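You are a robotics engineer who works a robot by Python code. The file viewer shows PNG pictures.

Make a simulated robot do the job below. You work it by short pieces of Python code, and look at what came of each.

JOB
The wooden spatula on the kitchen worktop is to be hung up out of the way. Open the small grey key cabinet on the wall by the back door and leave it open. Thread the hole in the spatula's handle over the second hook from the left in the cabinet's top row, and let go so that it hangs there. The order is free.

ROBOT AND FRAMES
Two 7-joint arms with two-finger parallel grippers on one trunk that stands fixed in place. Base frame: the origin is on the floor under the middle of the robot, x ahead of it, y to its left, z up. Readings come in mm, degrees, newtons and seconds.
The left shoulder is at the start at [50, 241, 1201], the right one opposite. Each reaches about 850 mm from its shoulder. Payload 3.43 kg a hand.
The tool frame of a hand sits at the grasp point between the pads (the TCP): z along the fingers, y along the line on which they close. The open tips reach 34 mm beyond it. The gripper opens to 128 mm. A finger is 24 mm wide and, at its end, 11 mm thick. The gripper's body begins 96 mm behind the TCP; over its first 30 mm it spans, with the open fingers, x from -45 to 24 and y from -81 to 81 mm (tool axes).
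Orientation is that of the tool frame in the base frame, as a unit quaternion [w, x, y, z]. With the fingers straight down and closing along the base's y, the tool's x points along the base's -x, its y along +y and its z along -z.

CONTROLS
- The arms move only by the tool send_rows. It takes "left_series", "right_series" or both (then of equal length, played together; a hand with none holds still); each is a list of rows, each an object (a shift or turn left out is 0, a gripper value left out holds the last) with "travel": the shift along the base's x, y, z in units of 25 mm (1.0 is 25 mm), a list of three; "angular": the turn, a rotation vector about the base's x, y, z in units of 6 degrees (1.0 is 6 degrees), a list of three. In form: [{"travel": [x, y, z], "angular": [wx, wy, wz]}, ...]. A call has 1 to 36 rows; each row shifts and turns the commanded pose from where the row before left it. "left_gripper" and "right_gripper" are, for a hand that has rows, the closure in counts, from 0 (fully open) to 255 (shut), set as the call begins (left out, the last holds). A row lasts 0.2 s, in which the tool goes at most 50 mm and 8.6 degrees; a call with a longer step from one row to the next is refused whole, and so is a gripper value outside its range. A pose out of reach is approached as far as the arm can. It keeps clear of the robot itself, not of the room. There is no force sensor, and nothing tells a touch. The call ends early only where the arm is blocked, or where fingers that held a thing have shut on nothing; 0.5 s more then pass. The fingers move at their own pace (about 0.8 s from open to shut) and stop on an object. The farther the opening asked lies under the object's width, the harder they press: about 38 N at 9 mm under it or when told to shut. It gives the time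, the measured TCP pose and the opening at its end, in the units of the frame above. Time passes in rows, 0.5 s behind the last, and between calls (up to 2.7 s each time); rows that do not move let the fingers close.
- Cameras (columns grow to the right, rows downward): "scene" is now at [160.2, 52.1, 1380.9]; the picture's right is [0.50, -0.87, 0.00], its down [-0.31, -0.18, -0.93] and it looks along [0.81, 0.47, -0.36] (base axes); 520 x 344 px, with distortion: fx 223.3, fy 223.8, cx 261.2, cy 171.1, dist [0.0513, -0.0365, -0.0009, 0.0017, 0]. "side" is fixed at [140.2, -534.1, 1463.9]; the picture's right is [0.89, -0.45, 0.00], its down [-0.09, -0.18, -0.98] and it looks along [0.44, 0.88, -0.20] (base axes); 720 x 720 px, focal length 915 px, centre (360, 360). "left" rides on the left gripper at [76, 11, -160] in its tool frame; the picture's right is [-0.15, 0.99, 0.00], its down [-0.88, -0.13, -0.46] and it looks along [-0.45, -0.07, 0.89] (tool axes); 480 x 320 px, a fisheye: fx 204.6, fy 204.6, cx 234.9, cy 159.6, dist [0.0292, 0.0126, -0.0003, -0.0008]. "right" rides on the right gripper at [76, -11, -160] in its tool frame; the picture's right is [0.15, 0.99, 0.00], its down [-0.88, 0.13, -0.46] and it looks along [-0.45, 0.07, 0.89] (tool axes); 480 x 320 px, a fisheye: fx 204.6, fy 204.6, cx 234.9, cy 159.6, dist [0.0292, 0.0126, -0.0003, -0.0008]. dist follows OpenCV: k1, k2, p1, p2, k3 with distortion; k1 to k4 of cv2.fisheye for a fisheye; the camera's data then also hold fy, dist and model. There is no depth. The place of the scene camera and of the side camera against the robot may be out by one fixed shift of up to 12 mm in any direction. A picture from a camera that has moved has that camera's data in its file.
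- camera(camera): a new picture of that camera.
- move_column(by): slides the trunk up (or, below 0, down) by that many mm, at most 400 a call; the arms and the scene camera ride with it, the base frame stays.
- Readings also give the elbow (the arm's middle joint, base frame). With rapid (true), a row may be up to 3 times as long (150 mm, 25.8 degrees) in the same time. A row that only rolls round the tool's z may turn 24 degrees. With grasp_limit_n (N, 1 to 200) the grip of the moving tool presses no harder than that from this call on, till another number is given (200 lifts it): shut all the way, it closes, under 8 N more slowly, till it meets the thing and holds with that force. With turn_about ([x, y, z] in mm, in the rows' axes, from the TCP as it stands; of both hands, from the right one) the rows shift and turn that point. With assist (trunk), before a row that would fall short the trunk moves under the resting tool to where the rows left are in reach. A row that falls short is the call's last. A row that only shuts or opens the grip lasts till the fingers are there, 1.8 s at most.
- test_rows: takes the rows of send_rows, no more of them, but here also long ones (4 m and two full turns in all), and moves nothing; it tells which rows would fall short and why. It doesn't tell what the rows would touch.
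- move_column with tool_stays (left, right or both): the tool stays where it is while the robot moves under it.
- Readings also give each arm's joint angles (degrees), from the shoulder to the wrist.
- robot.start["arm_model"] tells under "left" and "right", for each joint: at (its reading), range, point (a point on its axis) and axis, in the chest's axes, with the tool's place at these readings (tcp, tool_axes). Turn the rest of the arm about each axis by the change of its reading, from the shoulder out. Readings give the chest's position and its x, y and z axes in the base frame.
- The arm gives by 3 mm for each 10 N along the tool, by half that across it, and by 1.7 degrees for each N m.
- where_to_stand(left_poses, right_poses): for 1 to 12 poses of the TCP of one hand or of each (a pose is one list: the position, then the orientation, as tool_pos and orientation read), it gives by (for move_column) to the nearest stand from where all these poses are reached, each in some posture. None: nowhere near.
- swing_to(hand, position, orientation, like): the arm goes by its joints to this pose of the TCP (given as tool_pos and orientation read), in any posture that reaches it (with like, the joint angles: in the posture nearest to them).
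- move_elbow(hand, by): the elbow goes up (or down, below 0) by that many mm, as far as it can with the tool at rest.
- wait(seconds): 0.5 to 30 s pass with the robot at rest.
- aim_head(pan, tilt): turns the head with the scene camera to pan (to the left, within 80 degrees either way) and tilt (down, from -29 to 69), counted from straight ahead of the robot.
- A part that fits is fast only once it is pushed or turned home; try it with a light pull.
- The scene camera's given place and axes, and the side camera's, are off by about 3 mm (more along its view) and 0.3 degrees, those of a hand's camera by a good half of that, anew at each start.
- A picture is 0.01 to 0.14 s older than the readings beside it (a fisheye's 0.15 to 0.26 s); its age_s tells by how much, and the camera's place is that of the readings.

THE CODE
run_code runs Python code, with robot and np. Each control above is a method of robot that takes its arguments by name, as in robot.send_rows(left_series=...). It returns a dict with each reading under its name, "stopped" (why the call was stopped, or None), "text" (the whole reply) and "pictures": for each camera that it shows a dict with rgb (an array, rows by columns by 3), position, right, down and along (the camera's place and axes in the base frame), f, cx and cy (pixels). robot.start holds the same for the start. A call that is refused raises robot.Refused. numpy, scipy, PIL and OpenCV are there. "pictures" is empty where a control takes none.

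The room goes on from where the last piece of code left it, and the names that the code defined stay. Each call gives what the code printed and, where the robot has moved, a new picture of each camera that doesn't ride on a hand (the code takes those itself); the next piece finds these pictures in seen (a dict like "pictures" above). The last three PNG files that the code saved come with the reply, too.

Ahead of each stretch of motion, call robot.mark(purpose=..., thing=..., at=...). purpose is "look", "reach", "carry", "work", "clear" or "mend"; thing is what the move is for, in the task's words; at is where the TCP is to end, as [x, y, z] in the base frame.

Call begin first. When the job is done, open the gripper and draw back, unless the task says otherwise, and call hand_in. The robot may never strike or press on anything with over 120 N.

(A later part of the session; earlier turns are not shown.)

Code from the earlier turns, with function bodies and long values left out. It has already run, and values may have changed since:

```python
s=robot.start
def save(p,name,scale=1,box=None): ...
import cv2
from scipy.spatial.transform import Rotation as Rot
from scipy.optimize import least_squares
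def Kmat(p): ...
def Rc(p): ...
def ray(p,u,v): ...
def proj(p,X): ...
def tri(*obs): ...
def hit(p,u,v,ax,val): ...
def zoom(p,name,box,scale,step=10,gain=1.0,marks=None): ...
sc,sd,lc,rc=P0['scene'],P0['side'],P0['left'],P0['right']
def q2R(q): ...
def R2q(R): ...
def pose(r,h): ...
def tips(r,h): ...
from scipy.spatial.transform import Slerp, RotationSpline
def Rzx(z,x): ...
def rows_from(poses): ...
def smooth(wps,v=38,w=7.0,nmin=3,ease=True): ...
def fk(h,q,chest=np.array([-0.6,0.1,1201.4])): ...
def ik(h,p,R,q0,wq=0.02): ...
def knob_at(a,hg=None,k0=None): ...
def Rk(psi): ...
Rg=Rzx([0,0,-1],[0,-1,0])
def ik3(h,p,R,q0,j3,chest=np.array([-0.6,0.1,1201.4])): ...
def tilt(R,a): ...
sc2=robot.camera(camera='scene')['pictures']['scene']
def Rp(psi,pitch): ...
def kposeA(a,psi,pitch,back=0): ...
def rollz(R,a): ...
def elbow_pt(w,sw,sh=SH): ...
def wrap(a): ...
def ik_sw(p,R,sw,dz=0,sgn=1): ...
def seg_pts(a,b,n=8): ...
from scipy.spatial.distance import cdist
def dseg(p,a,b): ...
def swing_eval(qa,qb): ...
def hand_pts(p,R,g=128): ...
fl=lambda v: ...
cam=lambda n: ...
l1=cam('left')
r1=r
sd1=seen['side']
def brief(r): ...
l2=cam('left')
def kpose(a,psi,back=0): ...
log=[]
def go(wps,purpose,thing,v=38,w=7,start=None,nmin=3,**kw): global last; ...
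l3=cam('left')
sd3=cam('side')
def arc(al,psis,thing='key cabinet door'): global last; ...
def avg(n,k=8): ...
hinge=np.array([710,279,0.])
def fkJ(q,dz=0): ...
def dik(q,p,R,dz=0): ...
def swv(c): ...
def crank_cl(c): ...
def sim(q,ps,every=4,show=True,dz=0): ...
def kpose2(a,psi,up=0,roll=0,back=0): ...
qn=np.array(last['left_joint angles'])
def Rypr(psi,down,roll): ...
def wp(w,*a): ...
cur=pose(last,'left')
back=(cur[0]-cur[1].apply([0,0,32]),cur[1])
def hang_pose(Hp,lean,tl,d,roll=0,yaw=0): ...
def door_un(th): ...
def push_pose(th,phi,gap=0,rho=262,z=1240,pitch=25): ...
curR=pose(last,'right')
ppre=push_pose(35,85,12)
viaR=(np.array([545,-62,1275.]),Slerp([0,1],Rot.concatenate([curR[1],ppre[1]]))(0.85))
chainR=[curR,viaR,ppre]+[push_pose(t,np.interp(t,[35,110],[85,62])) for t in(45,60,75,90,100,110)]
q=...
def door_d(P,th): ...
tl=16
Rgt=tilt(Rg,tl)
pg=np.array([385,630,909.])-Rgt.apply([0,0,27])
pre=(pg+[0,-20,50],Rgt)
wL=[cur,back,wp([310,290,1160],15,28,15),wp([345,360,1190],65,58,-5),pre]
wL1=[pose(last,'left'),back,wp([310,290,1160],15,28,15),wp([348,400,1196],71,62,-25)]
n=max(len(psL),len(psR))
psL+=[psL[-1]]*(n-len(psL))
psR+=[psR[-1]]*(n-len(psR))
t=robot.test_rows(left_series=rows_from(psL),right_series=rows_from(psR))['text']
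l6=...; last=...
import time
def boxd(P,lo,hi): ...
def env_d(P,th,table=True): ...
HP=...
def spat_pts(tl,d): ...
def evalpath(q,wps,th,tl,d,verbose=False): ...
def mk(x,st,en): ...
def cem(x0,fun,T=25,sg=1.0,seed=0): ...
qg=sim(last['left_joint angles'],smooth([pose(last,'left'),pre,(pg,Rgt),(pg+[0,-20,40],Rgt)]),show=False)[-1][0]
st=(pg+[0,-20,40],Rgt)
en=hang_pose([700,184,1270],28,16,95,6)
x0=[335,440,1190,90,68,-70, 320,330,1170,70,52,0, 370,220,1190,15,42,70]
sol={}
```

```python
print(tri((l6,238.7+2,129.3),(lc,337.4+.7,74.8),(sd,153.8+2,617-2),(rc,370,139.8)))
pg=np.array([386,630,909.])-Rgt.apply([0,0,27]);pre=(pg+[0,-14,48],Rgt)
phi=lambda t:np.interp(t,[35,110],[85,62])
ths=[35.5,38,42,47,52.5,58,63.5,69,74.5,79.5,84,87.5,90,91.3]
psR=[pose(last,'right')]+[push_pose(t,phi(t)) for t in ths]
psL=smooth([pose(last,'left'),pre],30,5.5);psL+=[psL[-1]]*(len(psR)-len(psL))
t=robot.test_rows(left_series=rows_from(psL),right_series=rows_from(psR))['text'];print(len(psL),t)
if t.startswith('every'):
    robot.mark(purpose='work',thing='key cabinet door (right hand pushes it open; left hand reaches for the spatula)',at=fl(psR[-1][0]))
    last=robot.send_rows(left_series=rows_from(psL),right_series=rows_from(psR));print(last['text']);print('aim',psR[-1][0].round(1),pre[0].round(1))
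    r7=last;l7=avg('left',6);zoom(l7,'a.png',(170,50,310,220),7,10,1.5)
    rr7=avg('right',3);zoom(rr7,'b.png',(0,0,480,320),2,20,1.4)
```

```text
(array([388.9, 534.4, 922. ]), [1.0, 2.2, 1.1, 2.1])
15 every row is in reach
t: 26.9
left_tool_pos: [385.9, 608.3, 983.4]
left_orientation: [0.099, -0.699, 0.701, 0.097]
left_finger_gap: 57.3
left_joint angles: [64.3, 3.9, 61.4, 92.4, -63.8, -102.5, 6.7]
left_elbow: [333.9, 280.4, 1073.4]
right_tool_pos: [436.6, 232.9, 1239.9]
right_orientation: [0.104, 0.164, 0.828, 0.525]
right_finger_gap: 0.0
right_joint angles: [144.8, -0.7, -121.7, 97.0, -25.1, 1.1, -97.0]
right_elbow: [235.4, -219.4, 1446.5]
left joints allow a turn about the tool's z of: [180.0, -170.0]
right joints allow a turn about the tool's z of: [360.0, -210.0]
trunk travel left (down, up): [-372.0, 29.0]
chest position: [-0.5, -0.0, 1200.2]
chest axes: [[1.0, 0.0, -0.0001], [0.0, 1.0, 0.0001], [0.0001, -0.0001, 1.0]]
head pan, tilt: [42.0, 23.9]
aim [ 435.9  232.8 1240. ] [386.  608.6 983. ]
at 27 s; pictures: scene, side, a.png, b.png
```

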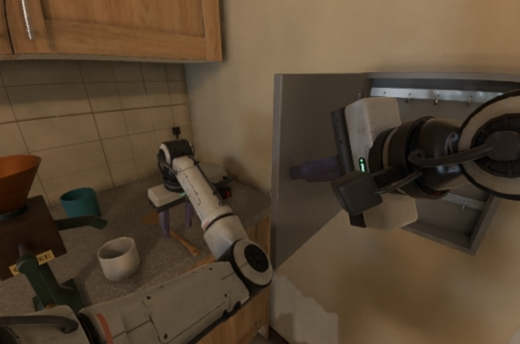

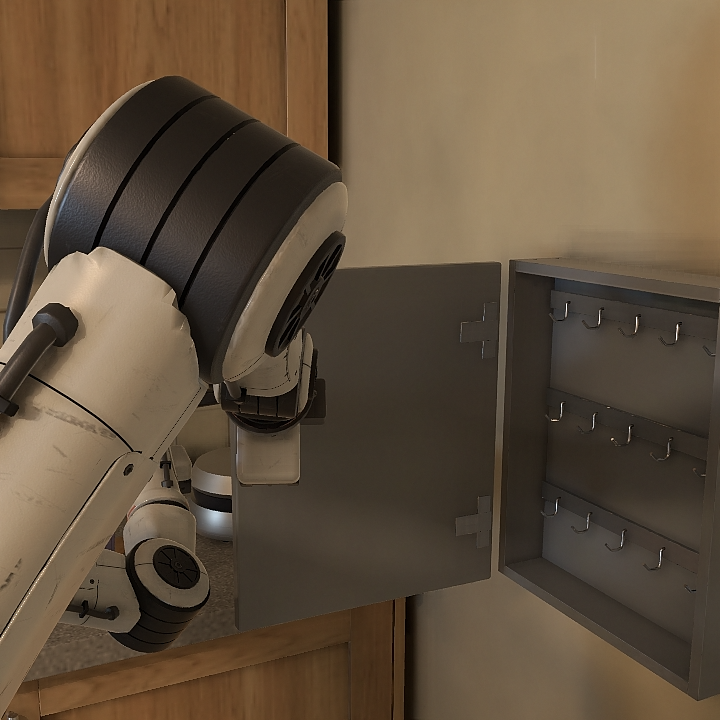

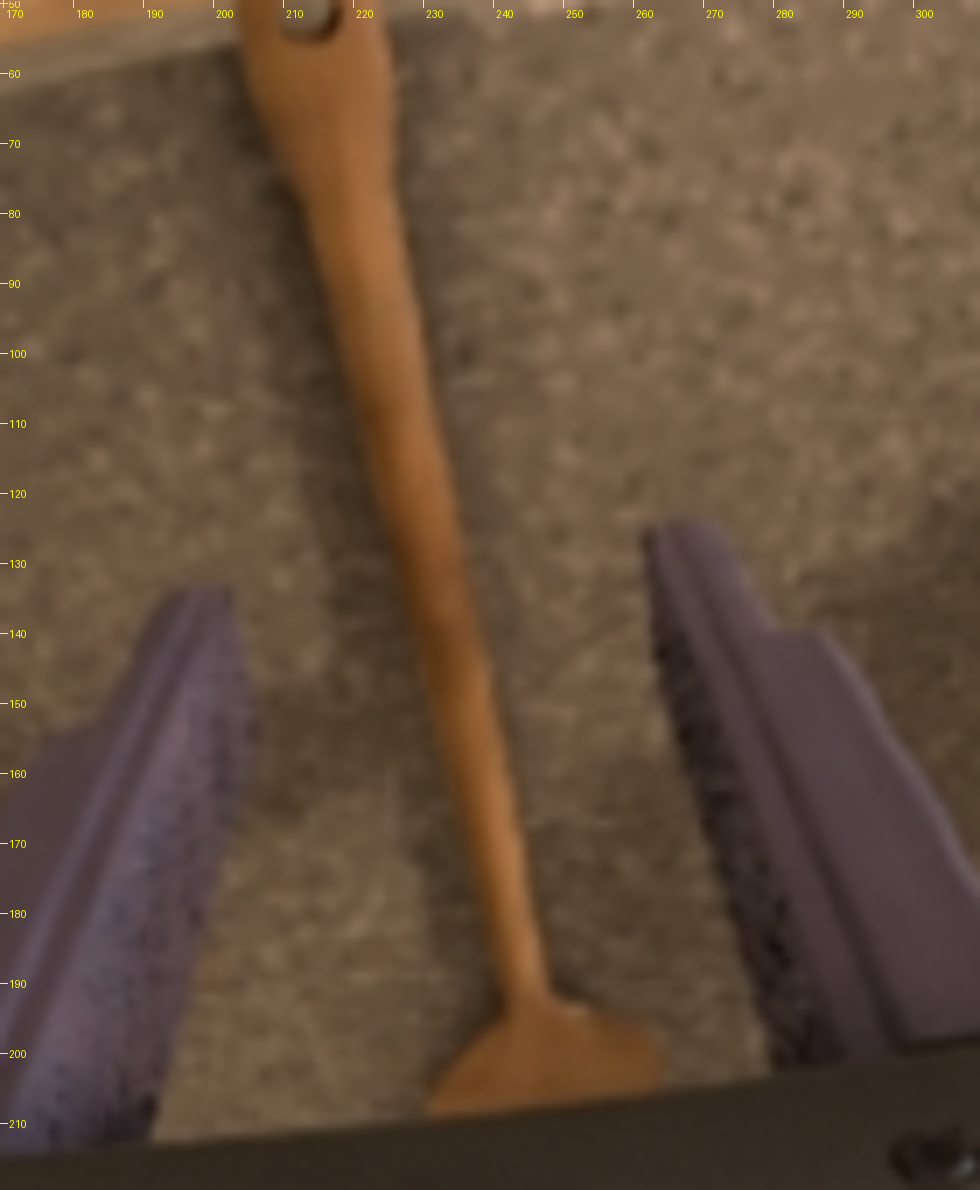

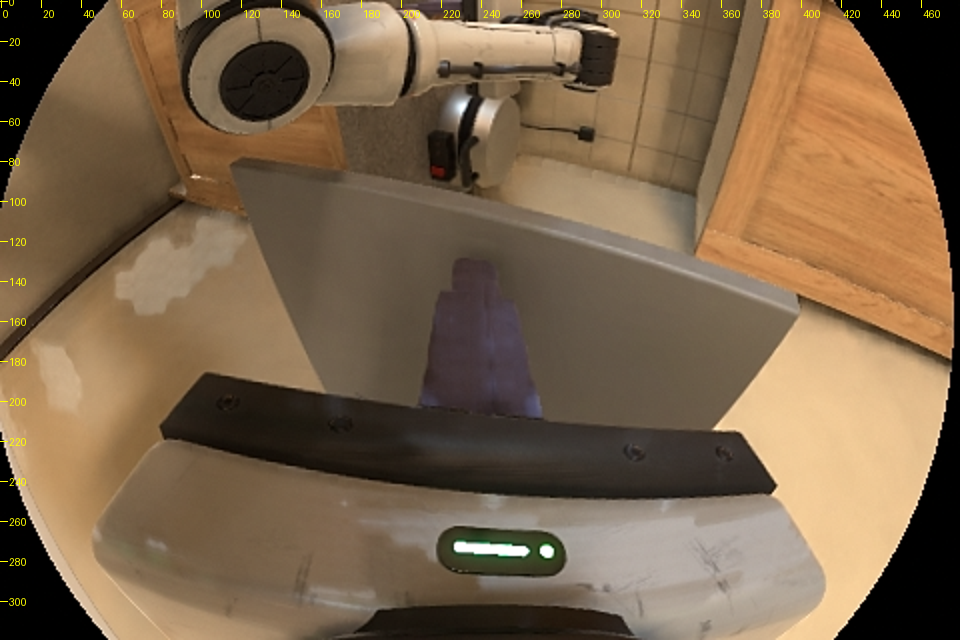

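```python
sd7=avg('side',8)
def door_angle(sdp):
    g=np.asarray(sdp['rgb'],float);return g
print('door corner',hit(sd7,238+2,629-3,2,1021))
cmdR=psR[-1];th0=91.3
for th in (96,100.6,105,109):
    tg=push_pose(th,phi(th));md=push_pose((th+th0)/2,phi((th+th0)/2))
    robot.mark(purpose='work',thing='key cabinet door',at=fl(tg[0]))
    last=robot.send_rows(right_series=rows_from([cmdR,md,tg]));cmdR=tg;th0=th
    lag=(tg[0]-np.array(last['right_tool_pos']))@door_un(th)[1]
    print(th,last['stopped'],last['right_tool_pos'],tg[0].round(1),'lag',lag.round(1),last['chest position'],last['left_tool_pos'])
    if last['stopped'] or lag>2.2: break
rr8=avg('right',3);zoom(rr8,'b.png',(0,0,480,320),2,20,1.4)
zoom(l7,'a.png',(185,25,245,85),16,5,1.5)
```

```text
door corner [ 413.5  279.9 1021. ]
96 None [436.2, 254.3, 1239.7] [ 434.6  255.2 1240. ] lag 0.8 [-0.5, -0.1, 1200.2] [386.0, 608.2, 983.4]
100.6 None [435.8, 278.5, 1238.9] [ 435.3  277.2 1240. ] lag -1.4 [-0.8, 0.2, 1200.2] [385.7, 608.5, 983.4]
105 None [436.3, 297.4, 1240.6] [ 437.5  298.  1240. ] lag 0.9 [-0.6, -0.0, 1200.2] [385.8, 608.2, 983.5]
109 None [436.3, 299.0, 1239.3] [ 441.   316.8 1240. ] lag 18.3 [-2.4, -5.4, 1200.1] [384.9, 604.2, 987.4]
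at 32 s; pictures: scene, side, b.png, a.png
```

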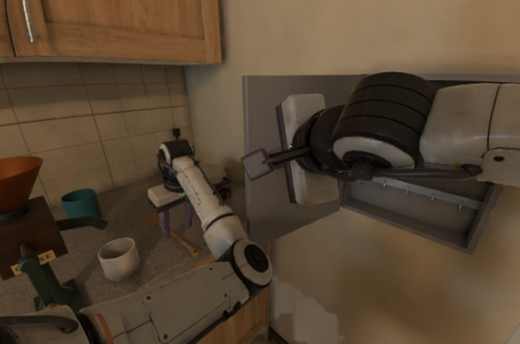

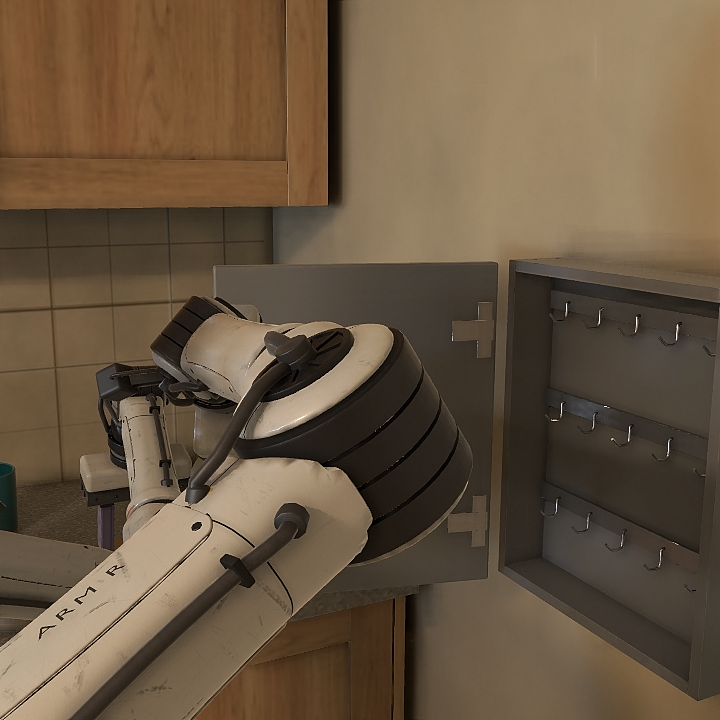

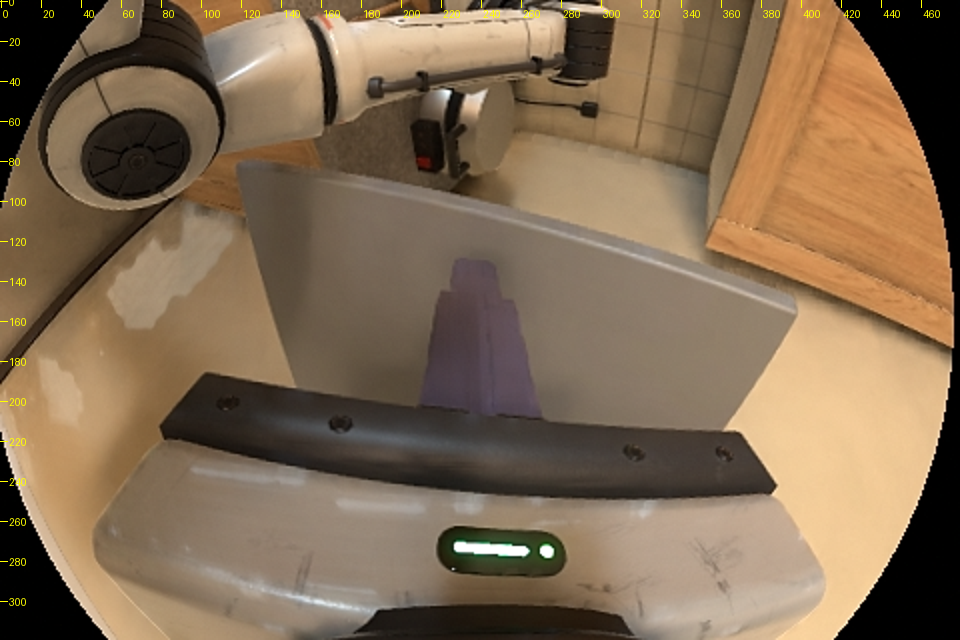

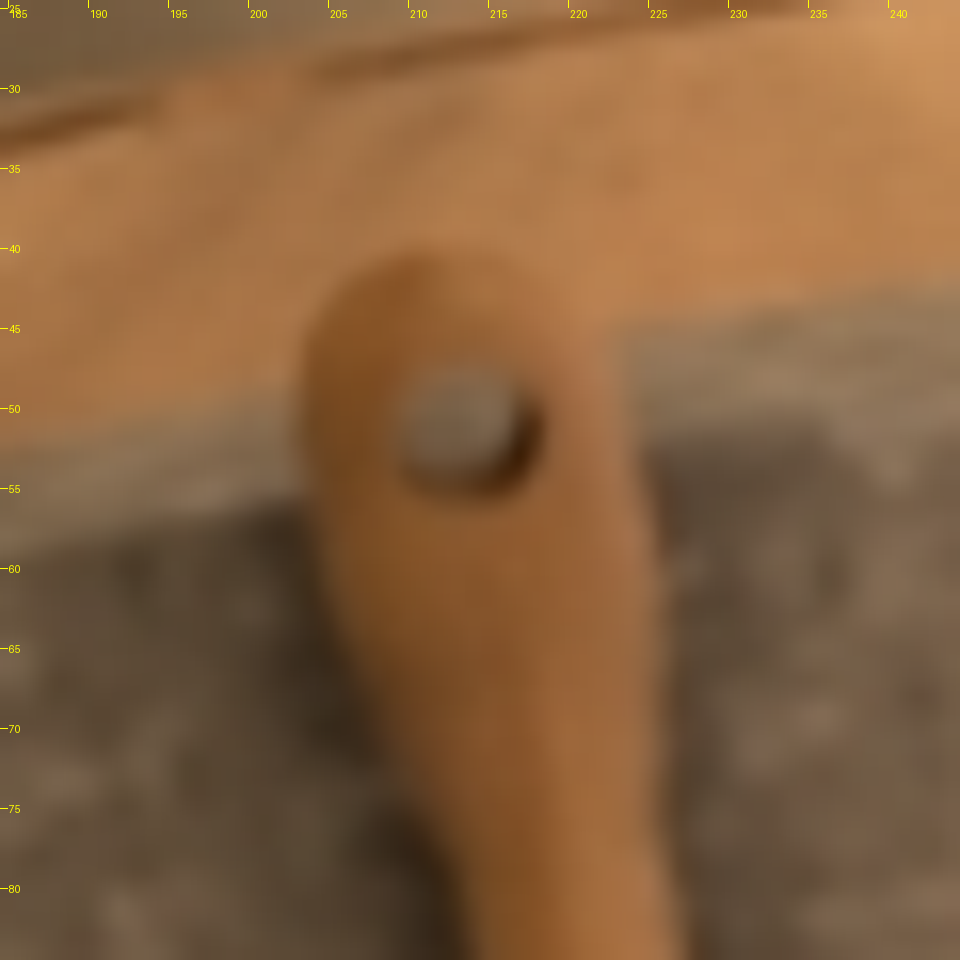

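```python
def Rpush(phi_,pitch):
    f=np.radians(phi_);c,s_=np.cos(np.radians(pitch)),np.sin(np.radians(pitch));return Rzx([np.cos(f)*c,np.sin(f)*c,-s_],[-np.sin(f),np.cos(f),0])
SC=np.array(sd['position']);best=None
for P,ph,pi in [((500,-100,1130),65,35),((520,-150,1120),60,40),((560,-120,1150),65,35),((560,-200,1110),50,40),((480,-120,1050),60,40)]:
    ps=smooth([cmdR,(cmdR[0]+[-8,-60,0],cmdR[1]),(np.array(P,float),Rpush(ph,pi))],45,7);q=np.array(last['right_joint angles'])
    for p,R in ps: q,e=ik('right',p,R,q)
    t_,_,c=fk('right',q);A=np.vstack([seg_pts(c[1],c[3]),seg_pts(c[3],c[5]),seg_pts(c[5],t_)])
    occ=[min(dseg(a,SC,np.array(T,float)) for a in A) for T in([760,184,1320],[724,184,1020])];print(P,len(ps),c[3].round(),np.round(occ))
    if min(occ)>75 and (best is None or len(ps)<len(best)): best=ps
if best is None: best=ps
t=robot.test_rows(right_series=rows_from(best))['text'];print(t)
if not t.startswith('every'): best=best[:4]
robot.mark(purpose='clear',thing='key cabinet door',at=fl(best[-1][0]))
last=robot.send_rows(right_series=rows_from(best));print(last['text'])
r9=robot.wait(seconds=0.5) if False else last
l9=avg('left',8);sd9=avg('side',10);sc9=avg('scene',8)
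zoom(l9,'a.png',(170,25,310,220),6,10,1.5);zoom(sc9,'b.png',(340,60,520,270),5,10,2)
```

```text
(500, -100, 1130) 13 [ 219. -499. 1238.] [146.  47.]
(520, -150, 1120) 14 [ 206. -506. 1242.] [153.  81.]
(560, -120, 1150) 14 [ 246. -479. 1234.] [153.  71.]
(560, -200, 1110) 16 [ 198. -511. 1244.] [180. 114.]
(480, -120, 1050) 14 [ 202. -509. 1237.] [207.  88.]
every row is in reach
t: 35.4
left_tool_pos: [385.6, 608.1, 982.7]
left_orientation: [0.1, -0.699, 0.702, 0.096]
left_finger_gap: 57.3
left_joint angles: [64.3, 3.9, 61.5, 92.4, -63.8, -102.5, 6.7]
left_elbow: [333.9, 280.4, 1073.4]
right_tool_pos: [521.8, -149.5, 1119.4]
right_orientation: [0.11, 0.234, 0.876, 0.407]
right_finger_gap: 0.0
right_joint angles: [107.9, 61.9, -99.2, 107.4, -64.2, 46.0, -110.8]
right_elbow: [205.9, -505.8, 1249.0]
right joints allow a turn about the tool's z of: [310.0, -60.0]
trunk travel left (down, up): [-372.0, 29.0]
chest position: [-1.1, 0.2, 1201.3]
chest axes: [[1.0, 0.0, 0.0], [0.0, 1.0, -0.0001], [0.0, 0.0001, 1.0]]
head pan, tilt: [42.0, 23.9]
at 35 s; pictures: scene, side, a.png, b.png
```

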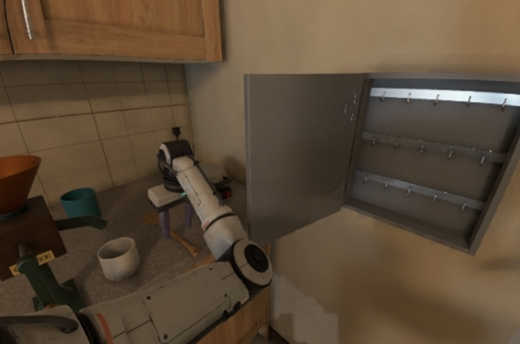

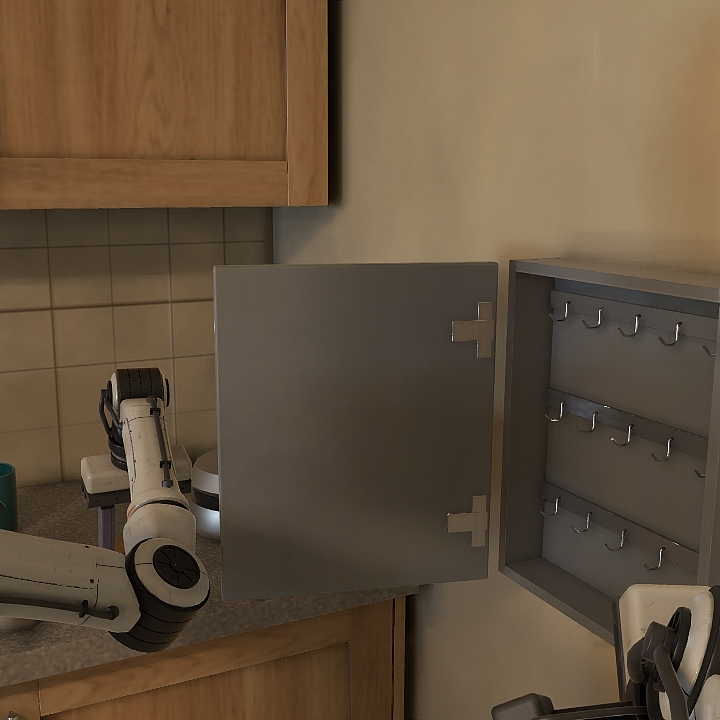

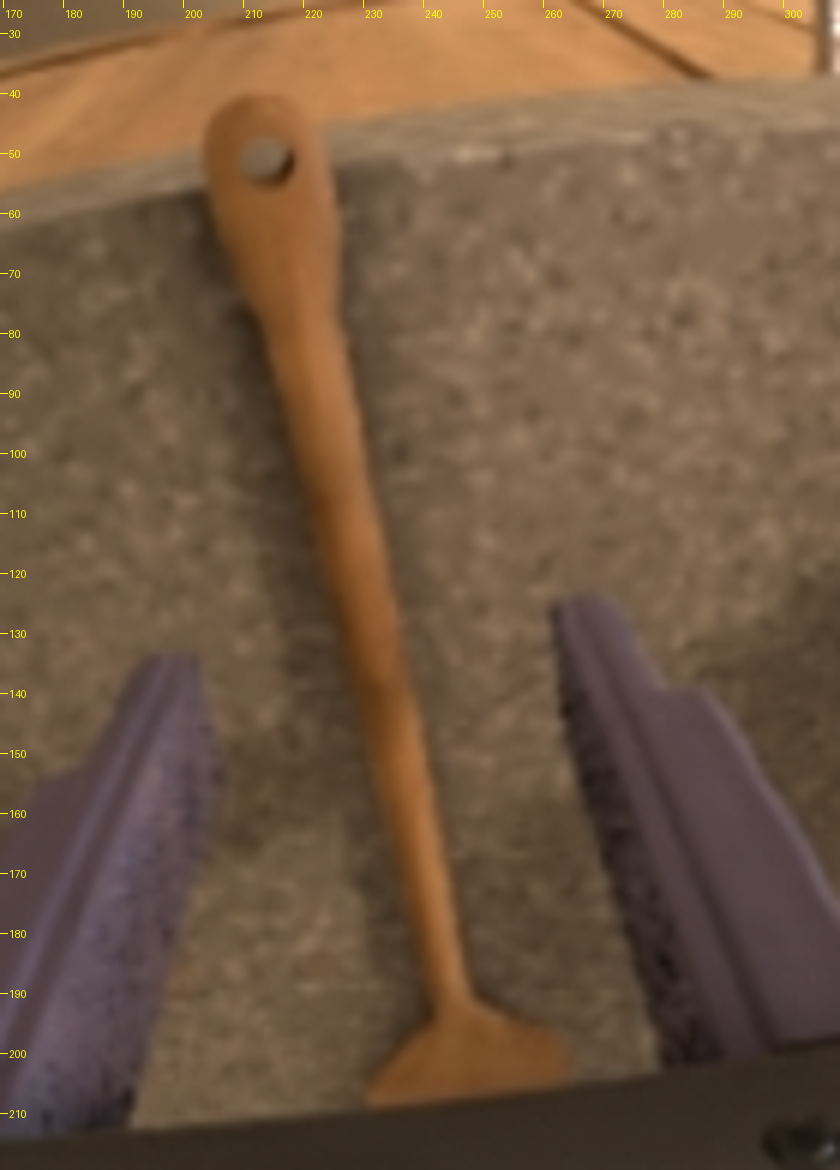

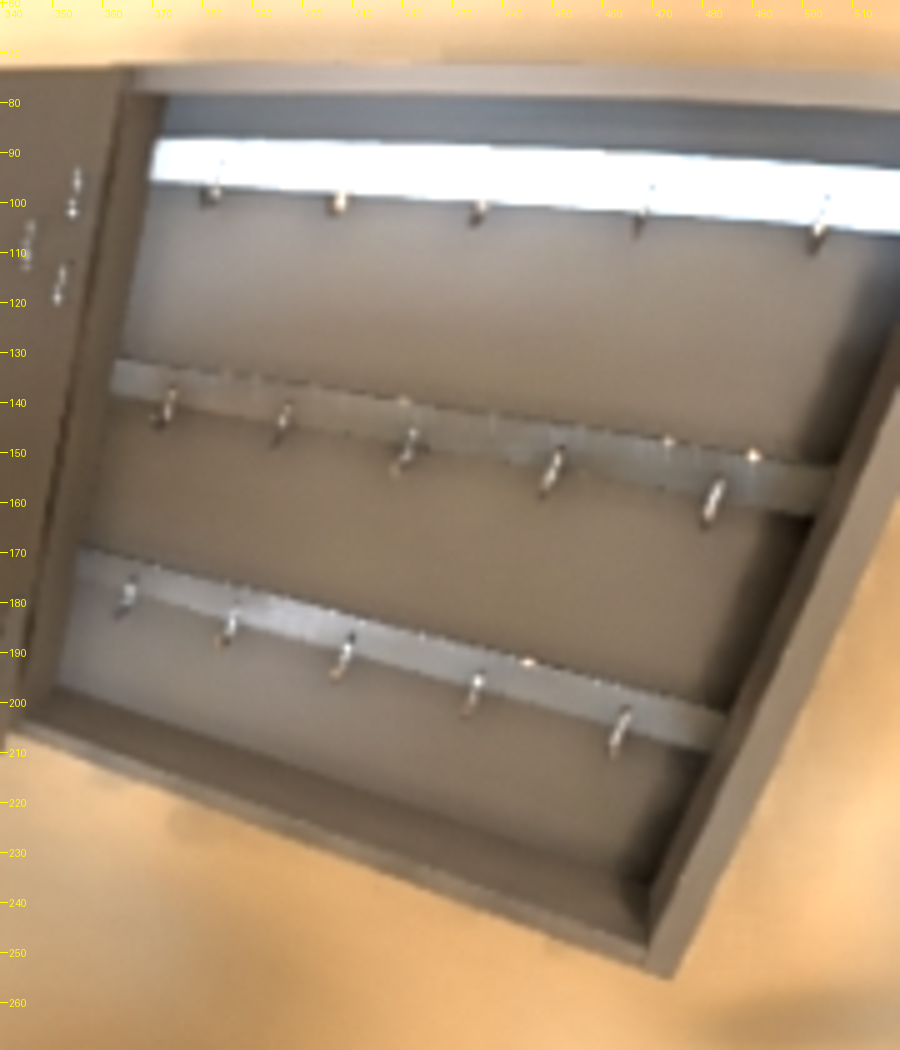

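```python
def adj(p,c):
    q=dict(p);M=Rc(p);q['position']=np.array(p['position'])+M@c[:3];M=M@Rot.from_rotvec(np.radians(c[3:6])).as_matrix()
    q['right'],q['down'],q['along']=M.T;return q
FEAT={
'hole':[('sc',sc,141,280),('sd',sd,153.8,617),('l',lc,337.4,74.8),('r',rc,370,139.8),('l',l6,238.7,129.4),('l',l9,213.8,51.4),('sc',sc2,308.3,247.6)],
'neck':[('sc',sc,95,254),('sd',sd,114,559),('l',lc,394.5,73),('r',rc,406,146.5),('l',l9,245,192.5)],
'TL':[('sc',sc,293.3,88.5),('sd',sd,494.8,261.7)],
'TR':[('sc',sc,445.8,88.3),('sd',sd,711,292),('l',l1,107,126)],
'BL':[('sc',sc,286.7,214),('sd',sd,484.8,572)],
'BR':[('sc',sc,402.2,248.3),('sd',sd,680,703),('l',l1,325.3,90.5),('l',l2,299.3,107.2)],
'knob':[('sc',sc,393.5,194.6),('sd',sd,633.5,535.5),('l',l1,233.8,123.2),('l',l2,219.3,141.3),('l',l3,233.3,145)],
'lock':[('sc',sc,411.3,140.5),('sd',sd,669,405.5),('l',l1,157.5,133.5),('l',l2,130.2,168)],
'Ktop':[('sc',sc,317,125),('sd',sd,529,348.5)]}
r3=log[0][2]
TIPS=[('l',lc,s,'left',12,1,296.3,120.3),('l',lc,s,'left',-12,1,296.3,141.7),('l',lc,s,'left',12,-1,169,138.5),('l',lc,s,'left',-12,-1,174.5,158.3),
('l',l9,r9,'left',12,1,261.2,124.3),('l',l9,r9,'left',12,-1,202.5,133.2),
('sd',sd,s,'left',12,1,202,372),('sd',sd,s,'right',12,1,158.5,344.3),('sd',sd,s,'right',-12,1,192.5,342),
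('sd',sd3,r3,'left',12,1,649.8,578.3),('sd',sd3,r3,'left',-12,1,641.5,567.5),('sd',sd3,r3,'left',12,-1,655.5,501.5),
('sd',sd1,r1,'left',12,1,560.5,608.3),('sd',sd1,r1,'left',-12,1,559,596.6),('sd',sd1,r1,'left',12,-1,568,466),
('sc',sc,s,'left',12,1,193.3,158.5),('sc',sc,s,'left',-12,1,204.3,154.5),('sc',sc,s,'left',12,-1,267.7,174.3),('sc',sc,s,'right',12,1,355,143.5)]
IDX={'l':0,'r':1,'sc':2,'sd':3};names=list(FEAT)
def ba_res(x):
    C=x[:24].reshape(4,6);tz,po=x[24:26];X=x[26:].reshape(-1,3);res=[]
    for k,n in enumerate(names):
        for c,p,u,v in FEAT[n]: res+=list((proj(adj(p,C[IDX[c]]),X[k])-[u,v])/(1.5 if n=='neck' else .6))
    for c,p,r,h,xx,sg,u,v in TIPS:
        P,R=pose(r,h);res+=list((proj(adj(p,C[IDX[c]]),P+R.apply([xx,sg*(r[h+'_finger_gap']/2+po),34+tz]))-[u,v])/.7)
    pri=np.array([[1.8,1.8,2.5,.18,.18,.18]]*2+[[5,5,6,.3,.3,.3]]*2)
    return np.r_[res,(C/pri).ravel(),tz/1,po/1]
def run_ba():
    global CC,names
    names=list(FEAT)
    x0=np.r_[np.zeros(26),np.concatenate([tri(*[o[1:] for o in FEAT[n]])[0] for n in names])]
    o=least_squares(ba_res,x0,loss='soft_l1');CC=o.x[:24].reshape(4,6);print(CC.round(2),o.x[24:26].round(2),'rms',np.sqrt(np.mean(o.fun**2)).round(2))
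    for n,X in zip(names,o.x[26:].reshape(-1,3)): print(n,X.round(1))
run_ba()
A=lambda p,c:adj(p,CC[IDX[c]])
def ortho(p,xs,ys,z):
    G=np.array([[x,y,z] for y in ys for x in xs]);uv=proj(p,G).astype('float32').reshape(len(ys),len(xs),2)
    return cv2.remap(np.asarray(p['rgb'],'float32'),uv[...,0],uv[...,1],cv2.INTER_CUBIC)
xs=np.arange(430,520,1.);ys=np.arange(550,600,1.)
def hp(a): a=a.mean(2);a=cv2.GaussianBlur(a,(0,0),1)-cv2.GaussianBlur(a,(0,0),4);return (a-a.mean())/a.std()
res=[]
for z in range(890,918,2):
    a=hp(ortho(A(l6,'l'),xs,ys,z));b=hp(ortho(A(l9,'l'),xs,ys,z));res.append((z,round(float((a*b).mean()),2)))
print(res)
for uv in[(213.8,51.4),(212.3,40),(213,80),(226.8,78),(219,101),(231.3,99),(224.5,121),(235.3,119),(229,141),(239,139),(245,192.5)]: print(uv,hit(A(l9,'l'),*uv,2,915))
print('worktop corner',tri((A(sc,'sc'),231.5,213.5),(A(sd,'sd'),419,567.5)),'edge',hit(A(l9,'l'),228,52,2,904),[hit(A(sd,'sd'),*uv,1,538) for uv in [(70,641),(130,628.5),(190,617)]])
print('bl',tri((A(sc,'sc'),73.5,252.5),(A(sd,'sd'),86,549.5),(A(lc,'l'),409.5,65.5),(A(rc,'r'),416,142.5)),tri((A(sc,'sc'),92,239.5),(A(sd,'sd'),120.5,536),(A(lc,'l'),410.5,81.5),(A(rc,'r'),413.5,155)))
```

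```text
[[ 2.58 -0.07  1.12 -0.21 -0.14 -0.09]
 [ 0.3   0.31 -0.29 -0.03  0.04  0.04]
 [-1.01 -5.71  1.    0.23  0.18 -0.16]
 [ 0.29 -3.67  1.26 -0.02  0.09 -0.17]] [-1.37  0.83] rms 0.68
hole [389.6 533.1 924.3]
neck [385.1 747.7 918. ]
TL [ 711.7  279.6 1378.4]
TR [ 710.5  -16.5 1379.1]
BL [ 711.4  279.3 1023.1]
BR [ 711.   -17.5 1022.6]
knob [ 687.1   25.6 1164.3]
lock [ 707.9   15.9 1279.8]
Ktop [ 709.7  211.6 1295.6]
[(890, -0.09), (892, -0.08), (894, -0.05), (896, -0.0), (898, 0.0), (900, -0.03), (902, -0.09), (904, -0.15), (906, -0.13), (908, 0.05), (910, 0.4), (912, 0.76), (914, 0.93), (916, 0.78)]
(213.8, 51.4) [390.9 535.  915. ]
(212.3, 40) [390.2 523.8 915. ]
(213, 80) [397.4 564.1 915. ]
(226.8, 78) [383.3 564.4 915. ]
(219, 101) [395.9 588.9 915. ]
(231.3, 99) [382.5 588.8 915. ]
(224.5, 121) [394.5 615.1 915. ]
(235.3, 119) [382.  614.5 915. ]
(229, 141) [394.2 644.6 915. ]
(239, 139) [381.7 643.6 915. ]
(245, 192.5) [386.2 750.5 915. ]
worktop corner (array([781.2, 545.7, 906.4]), [1.7, 1.7]) edge [378.2 540.5 904. ] [array([287.6, 538. , 913.5]), array([360.2, 538. , 913.1]), array([436.9, 538. , 911.3])]
bl (array([357.6, 822. , 909.2]), [1.0, 1.2, 2.2, 3.7]) (array([410.2, 818.9, 923.6]), [1.6, 0.1, 0.4, 1.5])
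at 35 s; pictures: none, as the robot has not moved
```

```python
def sweep(pa,pb,xs,ys,zs):
    c=[float((hp(ortho(A(pa,'l'),xs,ys,z))*hp(ortho(A(pb,'l'),xs,ys,z))).mean()) for z in zs];i=int(np.argmax(c));return zs[i],round(c[i],2)
zs=np.arange(906,922,.5)
print(sweep(l6,l9,np.arange(345,372,1.),np.arange(565,610,1.),zs),sweep(l6,l9,np.arange(415,460,1.),np.arange(548,580,1.),zs),sweep(l6,l7,xs,ys,zs))
tl=6;d=95
Rgt=Rot.from_euler('z',1.0,degrees=True)*tilt(Rg,tl)
low=min(Rgt.apply([[12,0,33.2],[-12,0,33.2]])[:,2])
pg=np.array([388.2,533+d,0])-Rgt.apply([0,0,29])*[1,1,0]+[0,0,915.5-low];print(pg)
q=sim(last['left_joint angles'],smooth([pose(last,'left'),(pg,Rgt)],14,4),3)
go([(pg,Rgt)],'reach','wooden spatula',v=14,w=4,left_gripper=175)
r10=last;l10=avg('left',8);sc10=avg('scene',6)
zoom(l10,'a.png',(170,15,310,220),6,10,1.5);zoom(sc10,'b.png',(140,200,220,270),12,10,2)
print(sweep(l9,l10,np.arange(415,470,1.),np.arange(548,590,1.),zs),sweep(l6,l10,np.arange(415,470,1.),np.arange(548,580,1.),zs))
```

```text
(np.float64(916.5), 0.9) (np.float64(914.0), 0.94) (np.float64(914.5), 0.88)
[388.25290392 624.96913625 949.77246849]
   [386. 608. 983.] [  64.    4.   62.   93.  -64. -102.    7.] 0.0 sw -51 elb [ 332.  279. 1076.] wr [ 384.  543. 1210.] crank 182
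   [388. 622. 955.] [  66.   10.   67.   82.  -62. -104.    9.] 0.0 sw -55 elb [ 330.  314. 1088.] wr [ 388.  591. 1189.] crank 172
   [388. 625. 950.] [  67.   12.   68.   80.  -62. -104.    9.] 0.0 sw -55 elb [ 329.  321. 1090.] wr [ 389.  600. 1184.] crank 169
4 rows
stopped None t 36.6 pos [388.4 626.  950.3] q [-0.034, 0.714, -0.698, -0.037] z [-0.005  0.1   -0.995] gap 41.3 j [69.3, 11.0, 70.4, 79.1, -65.4, -102.0, 8.5] elb [338.9, 317.9, 1101.0] chest [1.2, 0.8, 1201.7]
(np.float64(906.0), 0.83) (np.float64(911.5), 0.7)
at 37 s; pictures: scene, side, a.png, b.png
```

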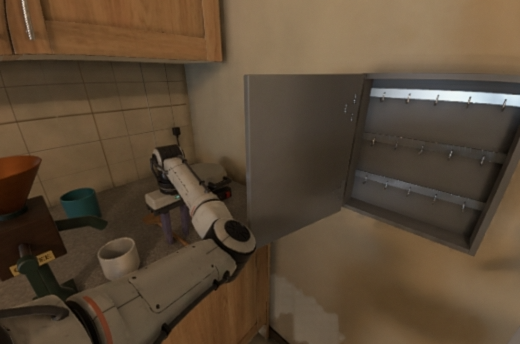

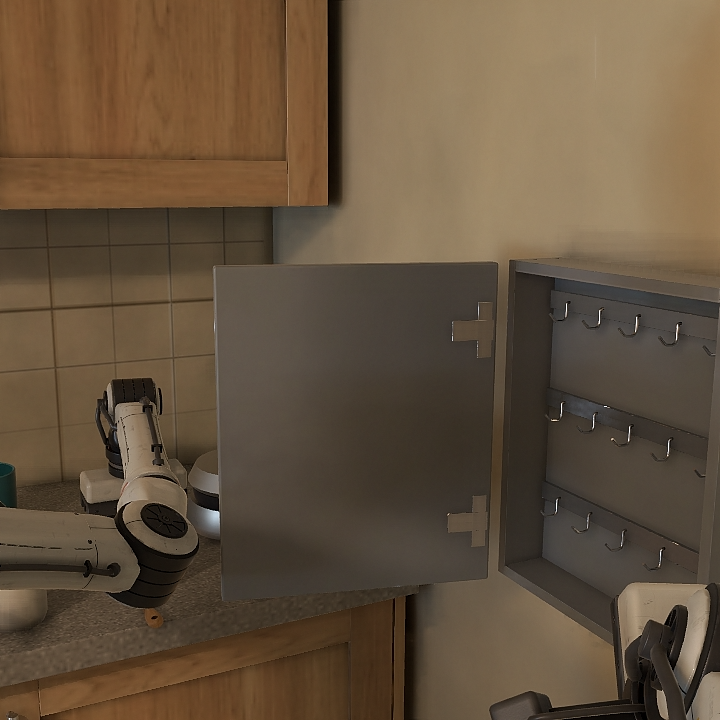

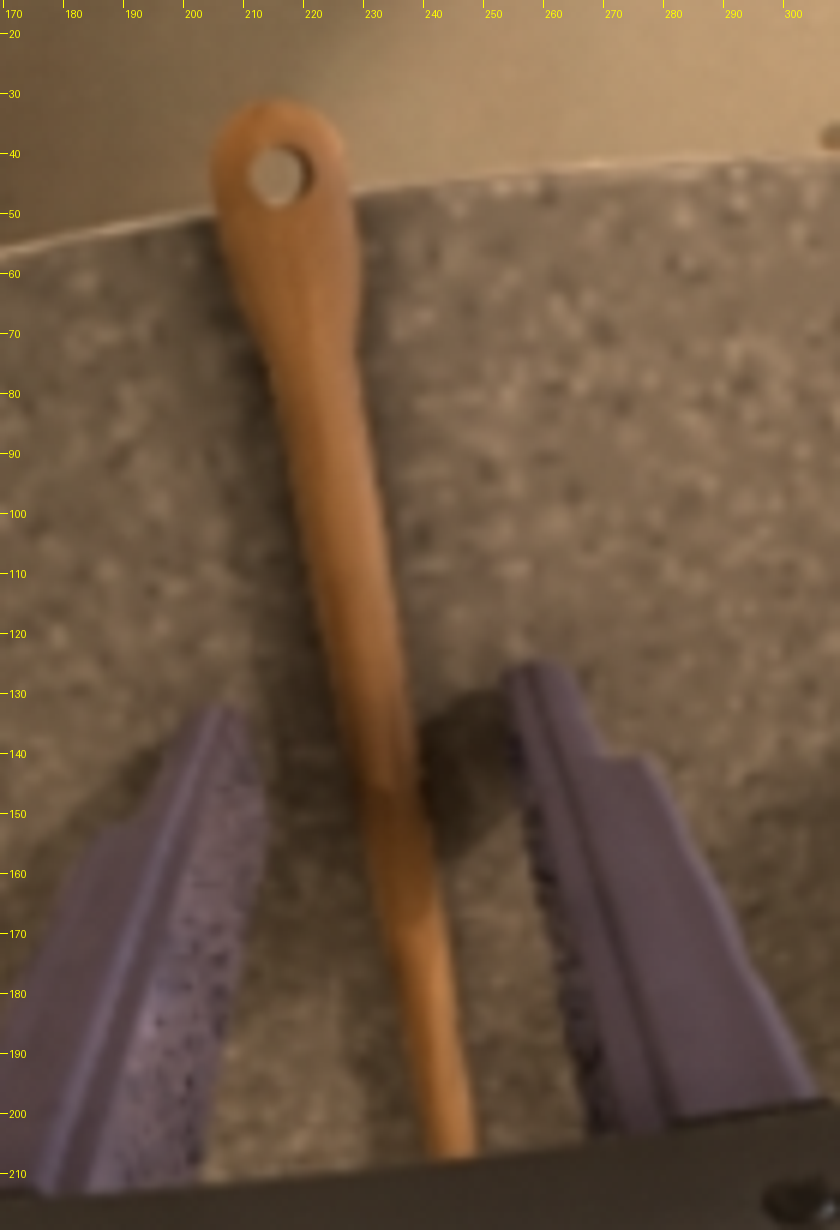

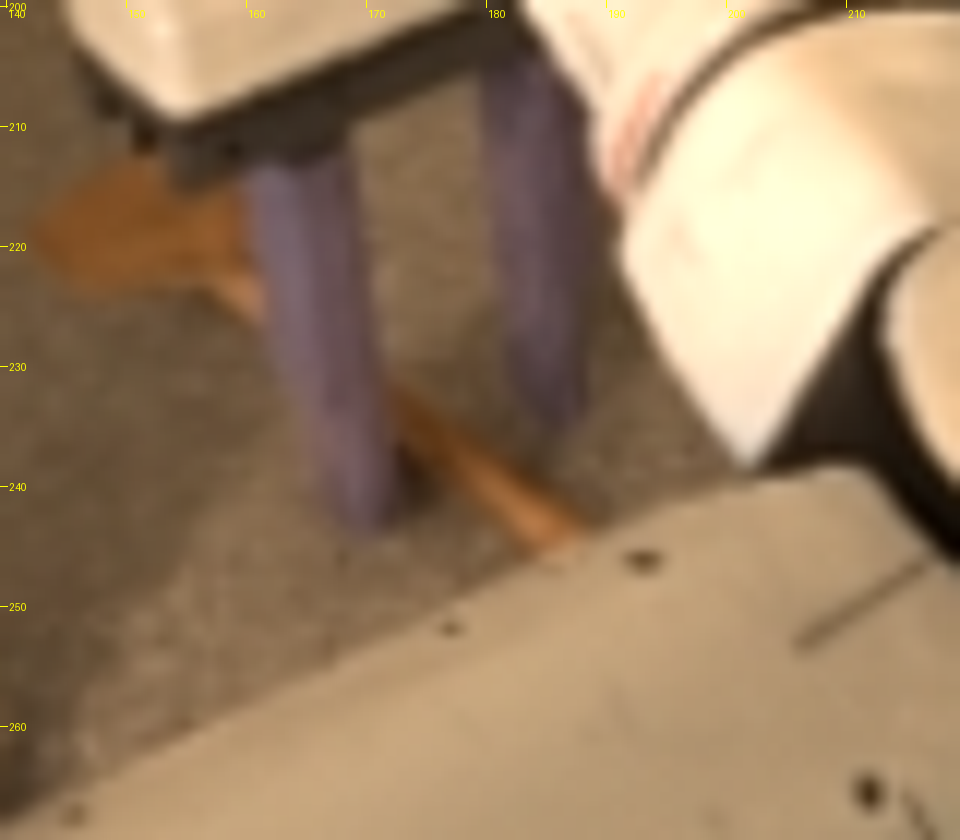

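```python
FEAT['hole'].append(('l',l10,216.2,43.6));run_ba()
T=tips(r10,'left');P,R=pose(r10,'left');T=T-R.apply([0,0,1.3])
print(T.round(1));S10=A(sc10,'sc');print(proj(S10,T).round(1))
print('handle',[hit(S10,*uv,0,388.8) for uv in[(173,234),(178,238.2),(184,243.2)]])
e=hit(A(l10,'l'),190,52.5,2,912),hit(A(l10,'l'),250,44.3,2,912);print('edge',e,[hit(A(sd,'sd'),*uv,1,e[0][1]) for uv in [(70,641),(130,628.5),(190,617)]])
print('handle side',[hit(A(sd,'sd'),*uv,0,x) for uv,x in[((131.5,585),388.4)]],[hit(A(sc,'sc'),*uv,0,x) for uv,x in[((113,264.7),388),((125,272),388.8),((100,257),386.3)]])
zoom(sc10,'b.png',(155,220,195,252),24,5,2.2,proj(S10,T));zoom(l10,'a.png',(185,110,275,175),12,10,2.2)
```

```text
[[ 2.63 -0.27  0.96 -0.23 -0.16 -0.07]
 [ 0.28  0.29 -0.28 -0.03  0.04  0.04]
 [-1.14 -5.54  0.81  0.22  0.2  -0.18]
 [ 0.44 -4.14  1.18 -0.06  0.08 -0.22]] [-1.2   0.87] rms 0.71
hole [389.9 534.5 922.5]
neck [385.4 749.5 916.3]
TL [ 711.5  279.6 1378.2]
TR [ 710.3  -16.6 1379.2]
BL [ 711.6  279.2 1022.8]
BR [ 711.2  -17.7 1022.5]
knob [ 687.1   25.4 1164.3]
lock [ 707.8   15.8 1279.8]
Ktop [ 709.6  211.5 1295.4]
[[367.8 616.9 916.6]
 [367.3 640.7 919. ]
 [356.9 616.6 916.7]
 [356.3 640.5 919.1]
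 [409.1 617.8 916.5]
 [408.6 641.7 918.9]
 [420.1 618.1 916.5]
 [419.6 641.9 918.9]]
[[173.4 242.8]
 [169.1 238.6]
 [169.9 244.8]
 [165.6 240.5]
 [185.8 235.8]
 [181.5 231.9]
 [188.9 234. ]
 [184.6 230.2]]
handle [array([388.8, 659.3, 913.1]), array([388.8, 628.7, 913.8]), array([388.8, 594. , 914.8])]
edge (array([415.2, 539.1, 912. ]), array([361.9, 539.6, 912. ])) [array([287.8, 539.1, 912. ]), array([360.4, 539.1, 911.6]), array([437.3, 539.1, 909.8])]
handle side [array([388.4, 652. , 916.6])] [array([388. , 659.7, 914.7]), array([388.8, 603.8, 915.7]), array([386.3, 724.2, 914. ])]
at 37 s; pictures: b.png, a.png
```

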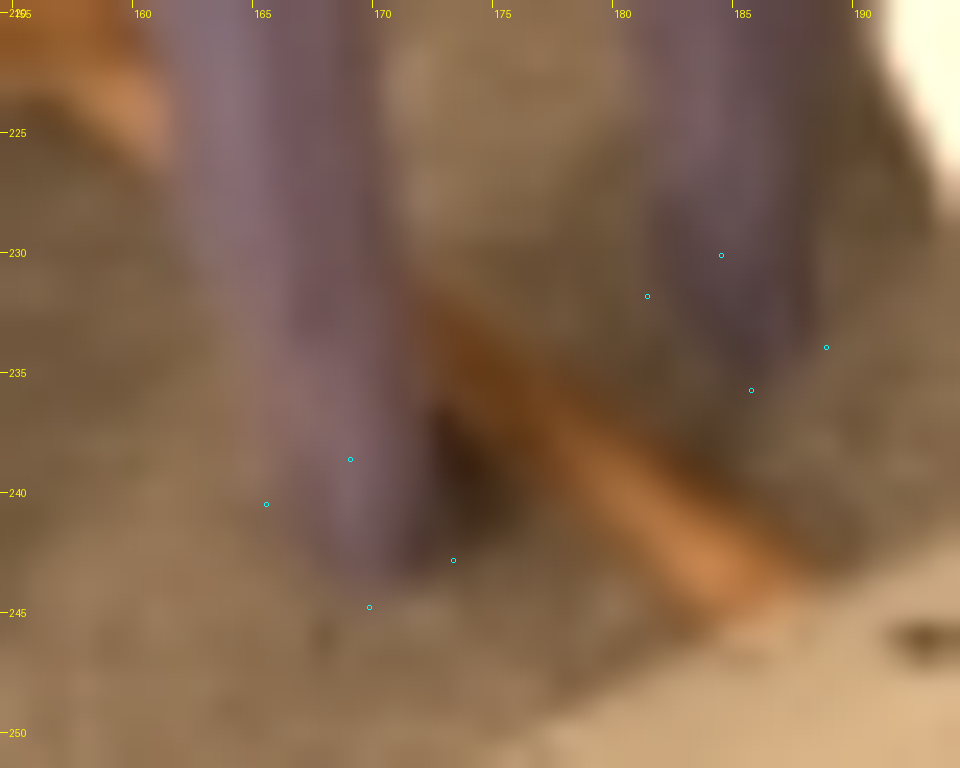

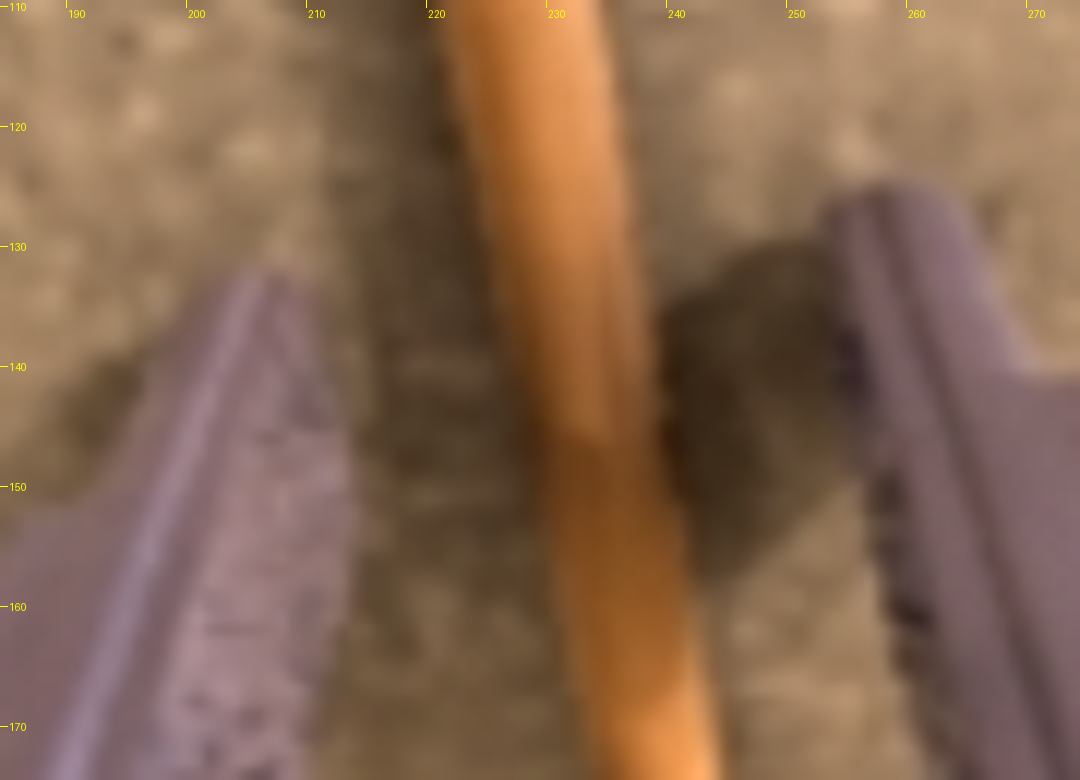

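```python
def rel(dp,purpose,thing,rv=(0,0,0),n=2,**kw):
    global last
    robot.mark(purpose=purpose,thing=thing,at=fl(np.array(last['left_tool_pos'])+dp))
    last=robot.send_rows(left_series=[{'travel':[float(a)/25/n for a in dp],'angular':[float(a)/6/n for a in rv]}]*n,**kw);brief(last)
rel(np.array([0,0,-5.5]),'reach','wooden spatula')
r11=last;l11=avg('left',8);sc11=avg('scene',6);zoom(l11,'a.png',(185,110,275,175),12,10,2.2);zoom(sc11,'b.png',(155,220,195,252),24,5,2.2)
```

```text
stopped None t 37.4 pos [388.6 625.4 945.3] q [-0.036, 0.713, -0.699, -0.039] z [-0.005  0.106 -0.994] gap 41.3 j [68.8, 10.7, 70.7, 79.1, -65.1, -101.4, 8.7] elb [334.3, 316.8, 1099.7] chest [1.2, 0.6, 1201.7]
at 37 s; pictures: scene, side, a.png, b.png
```

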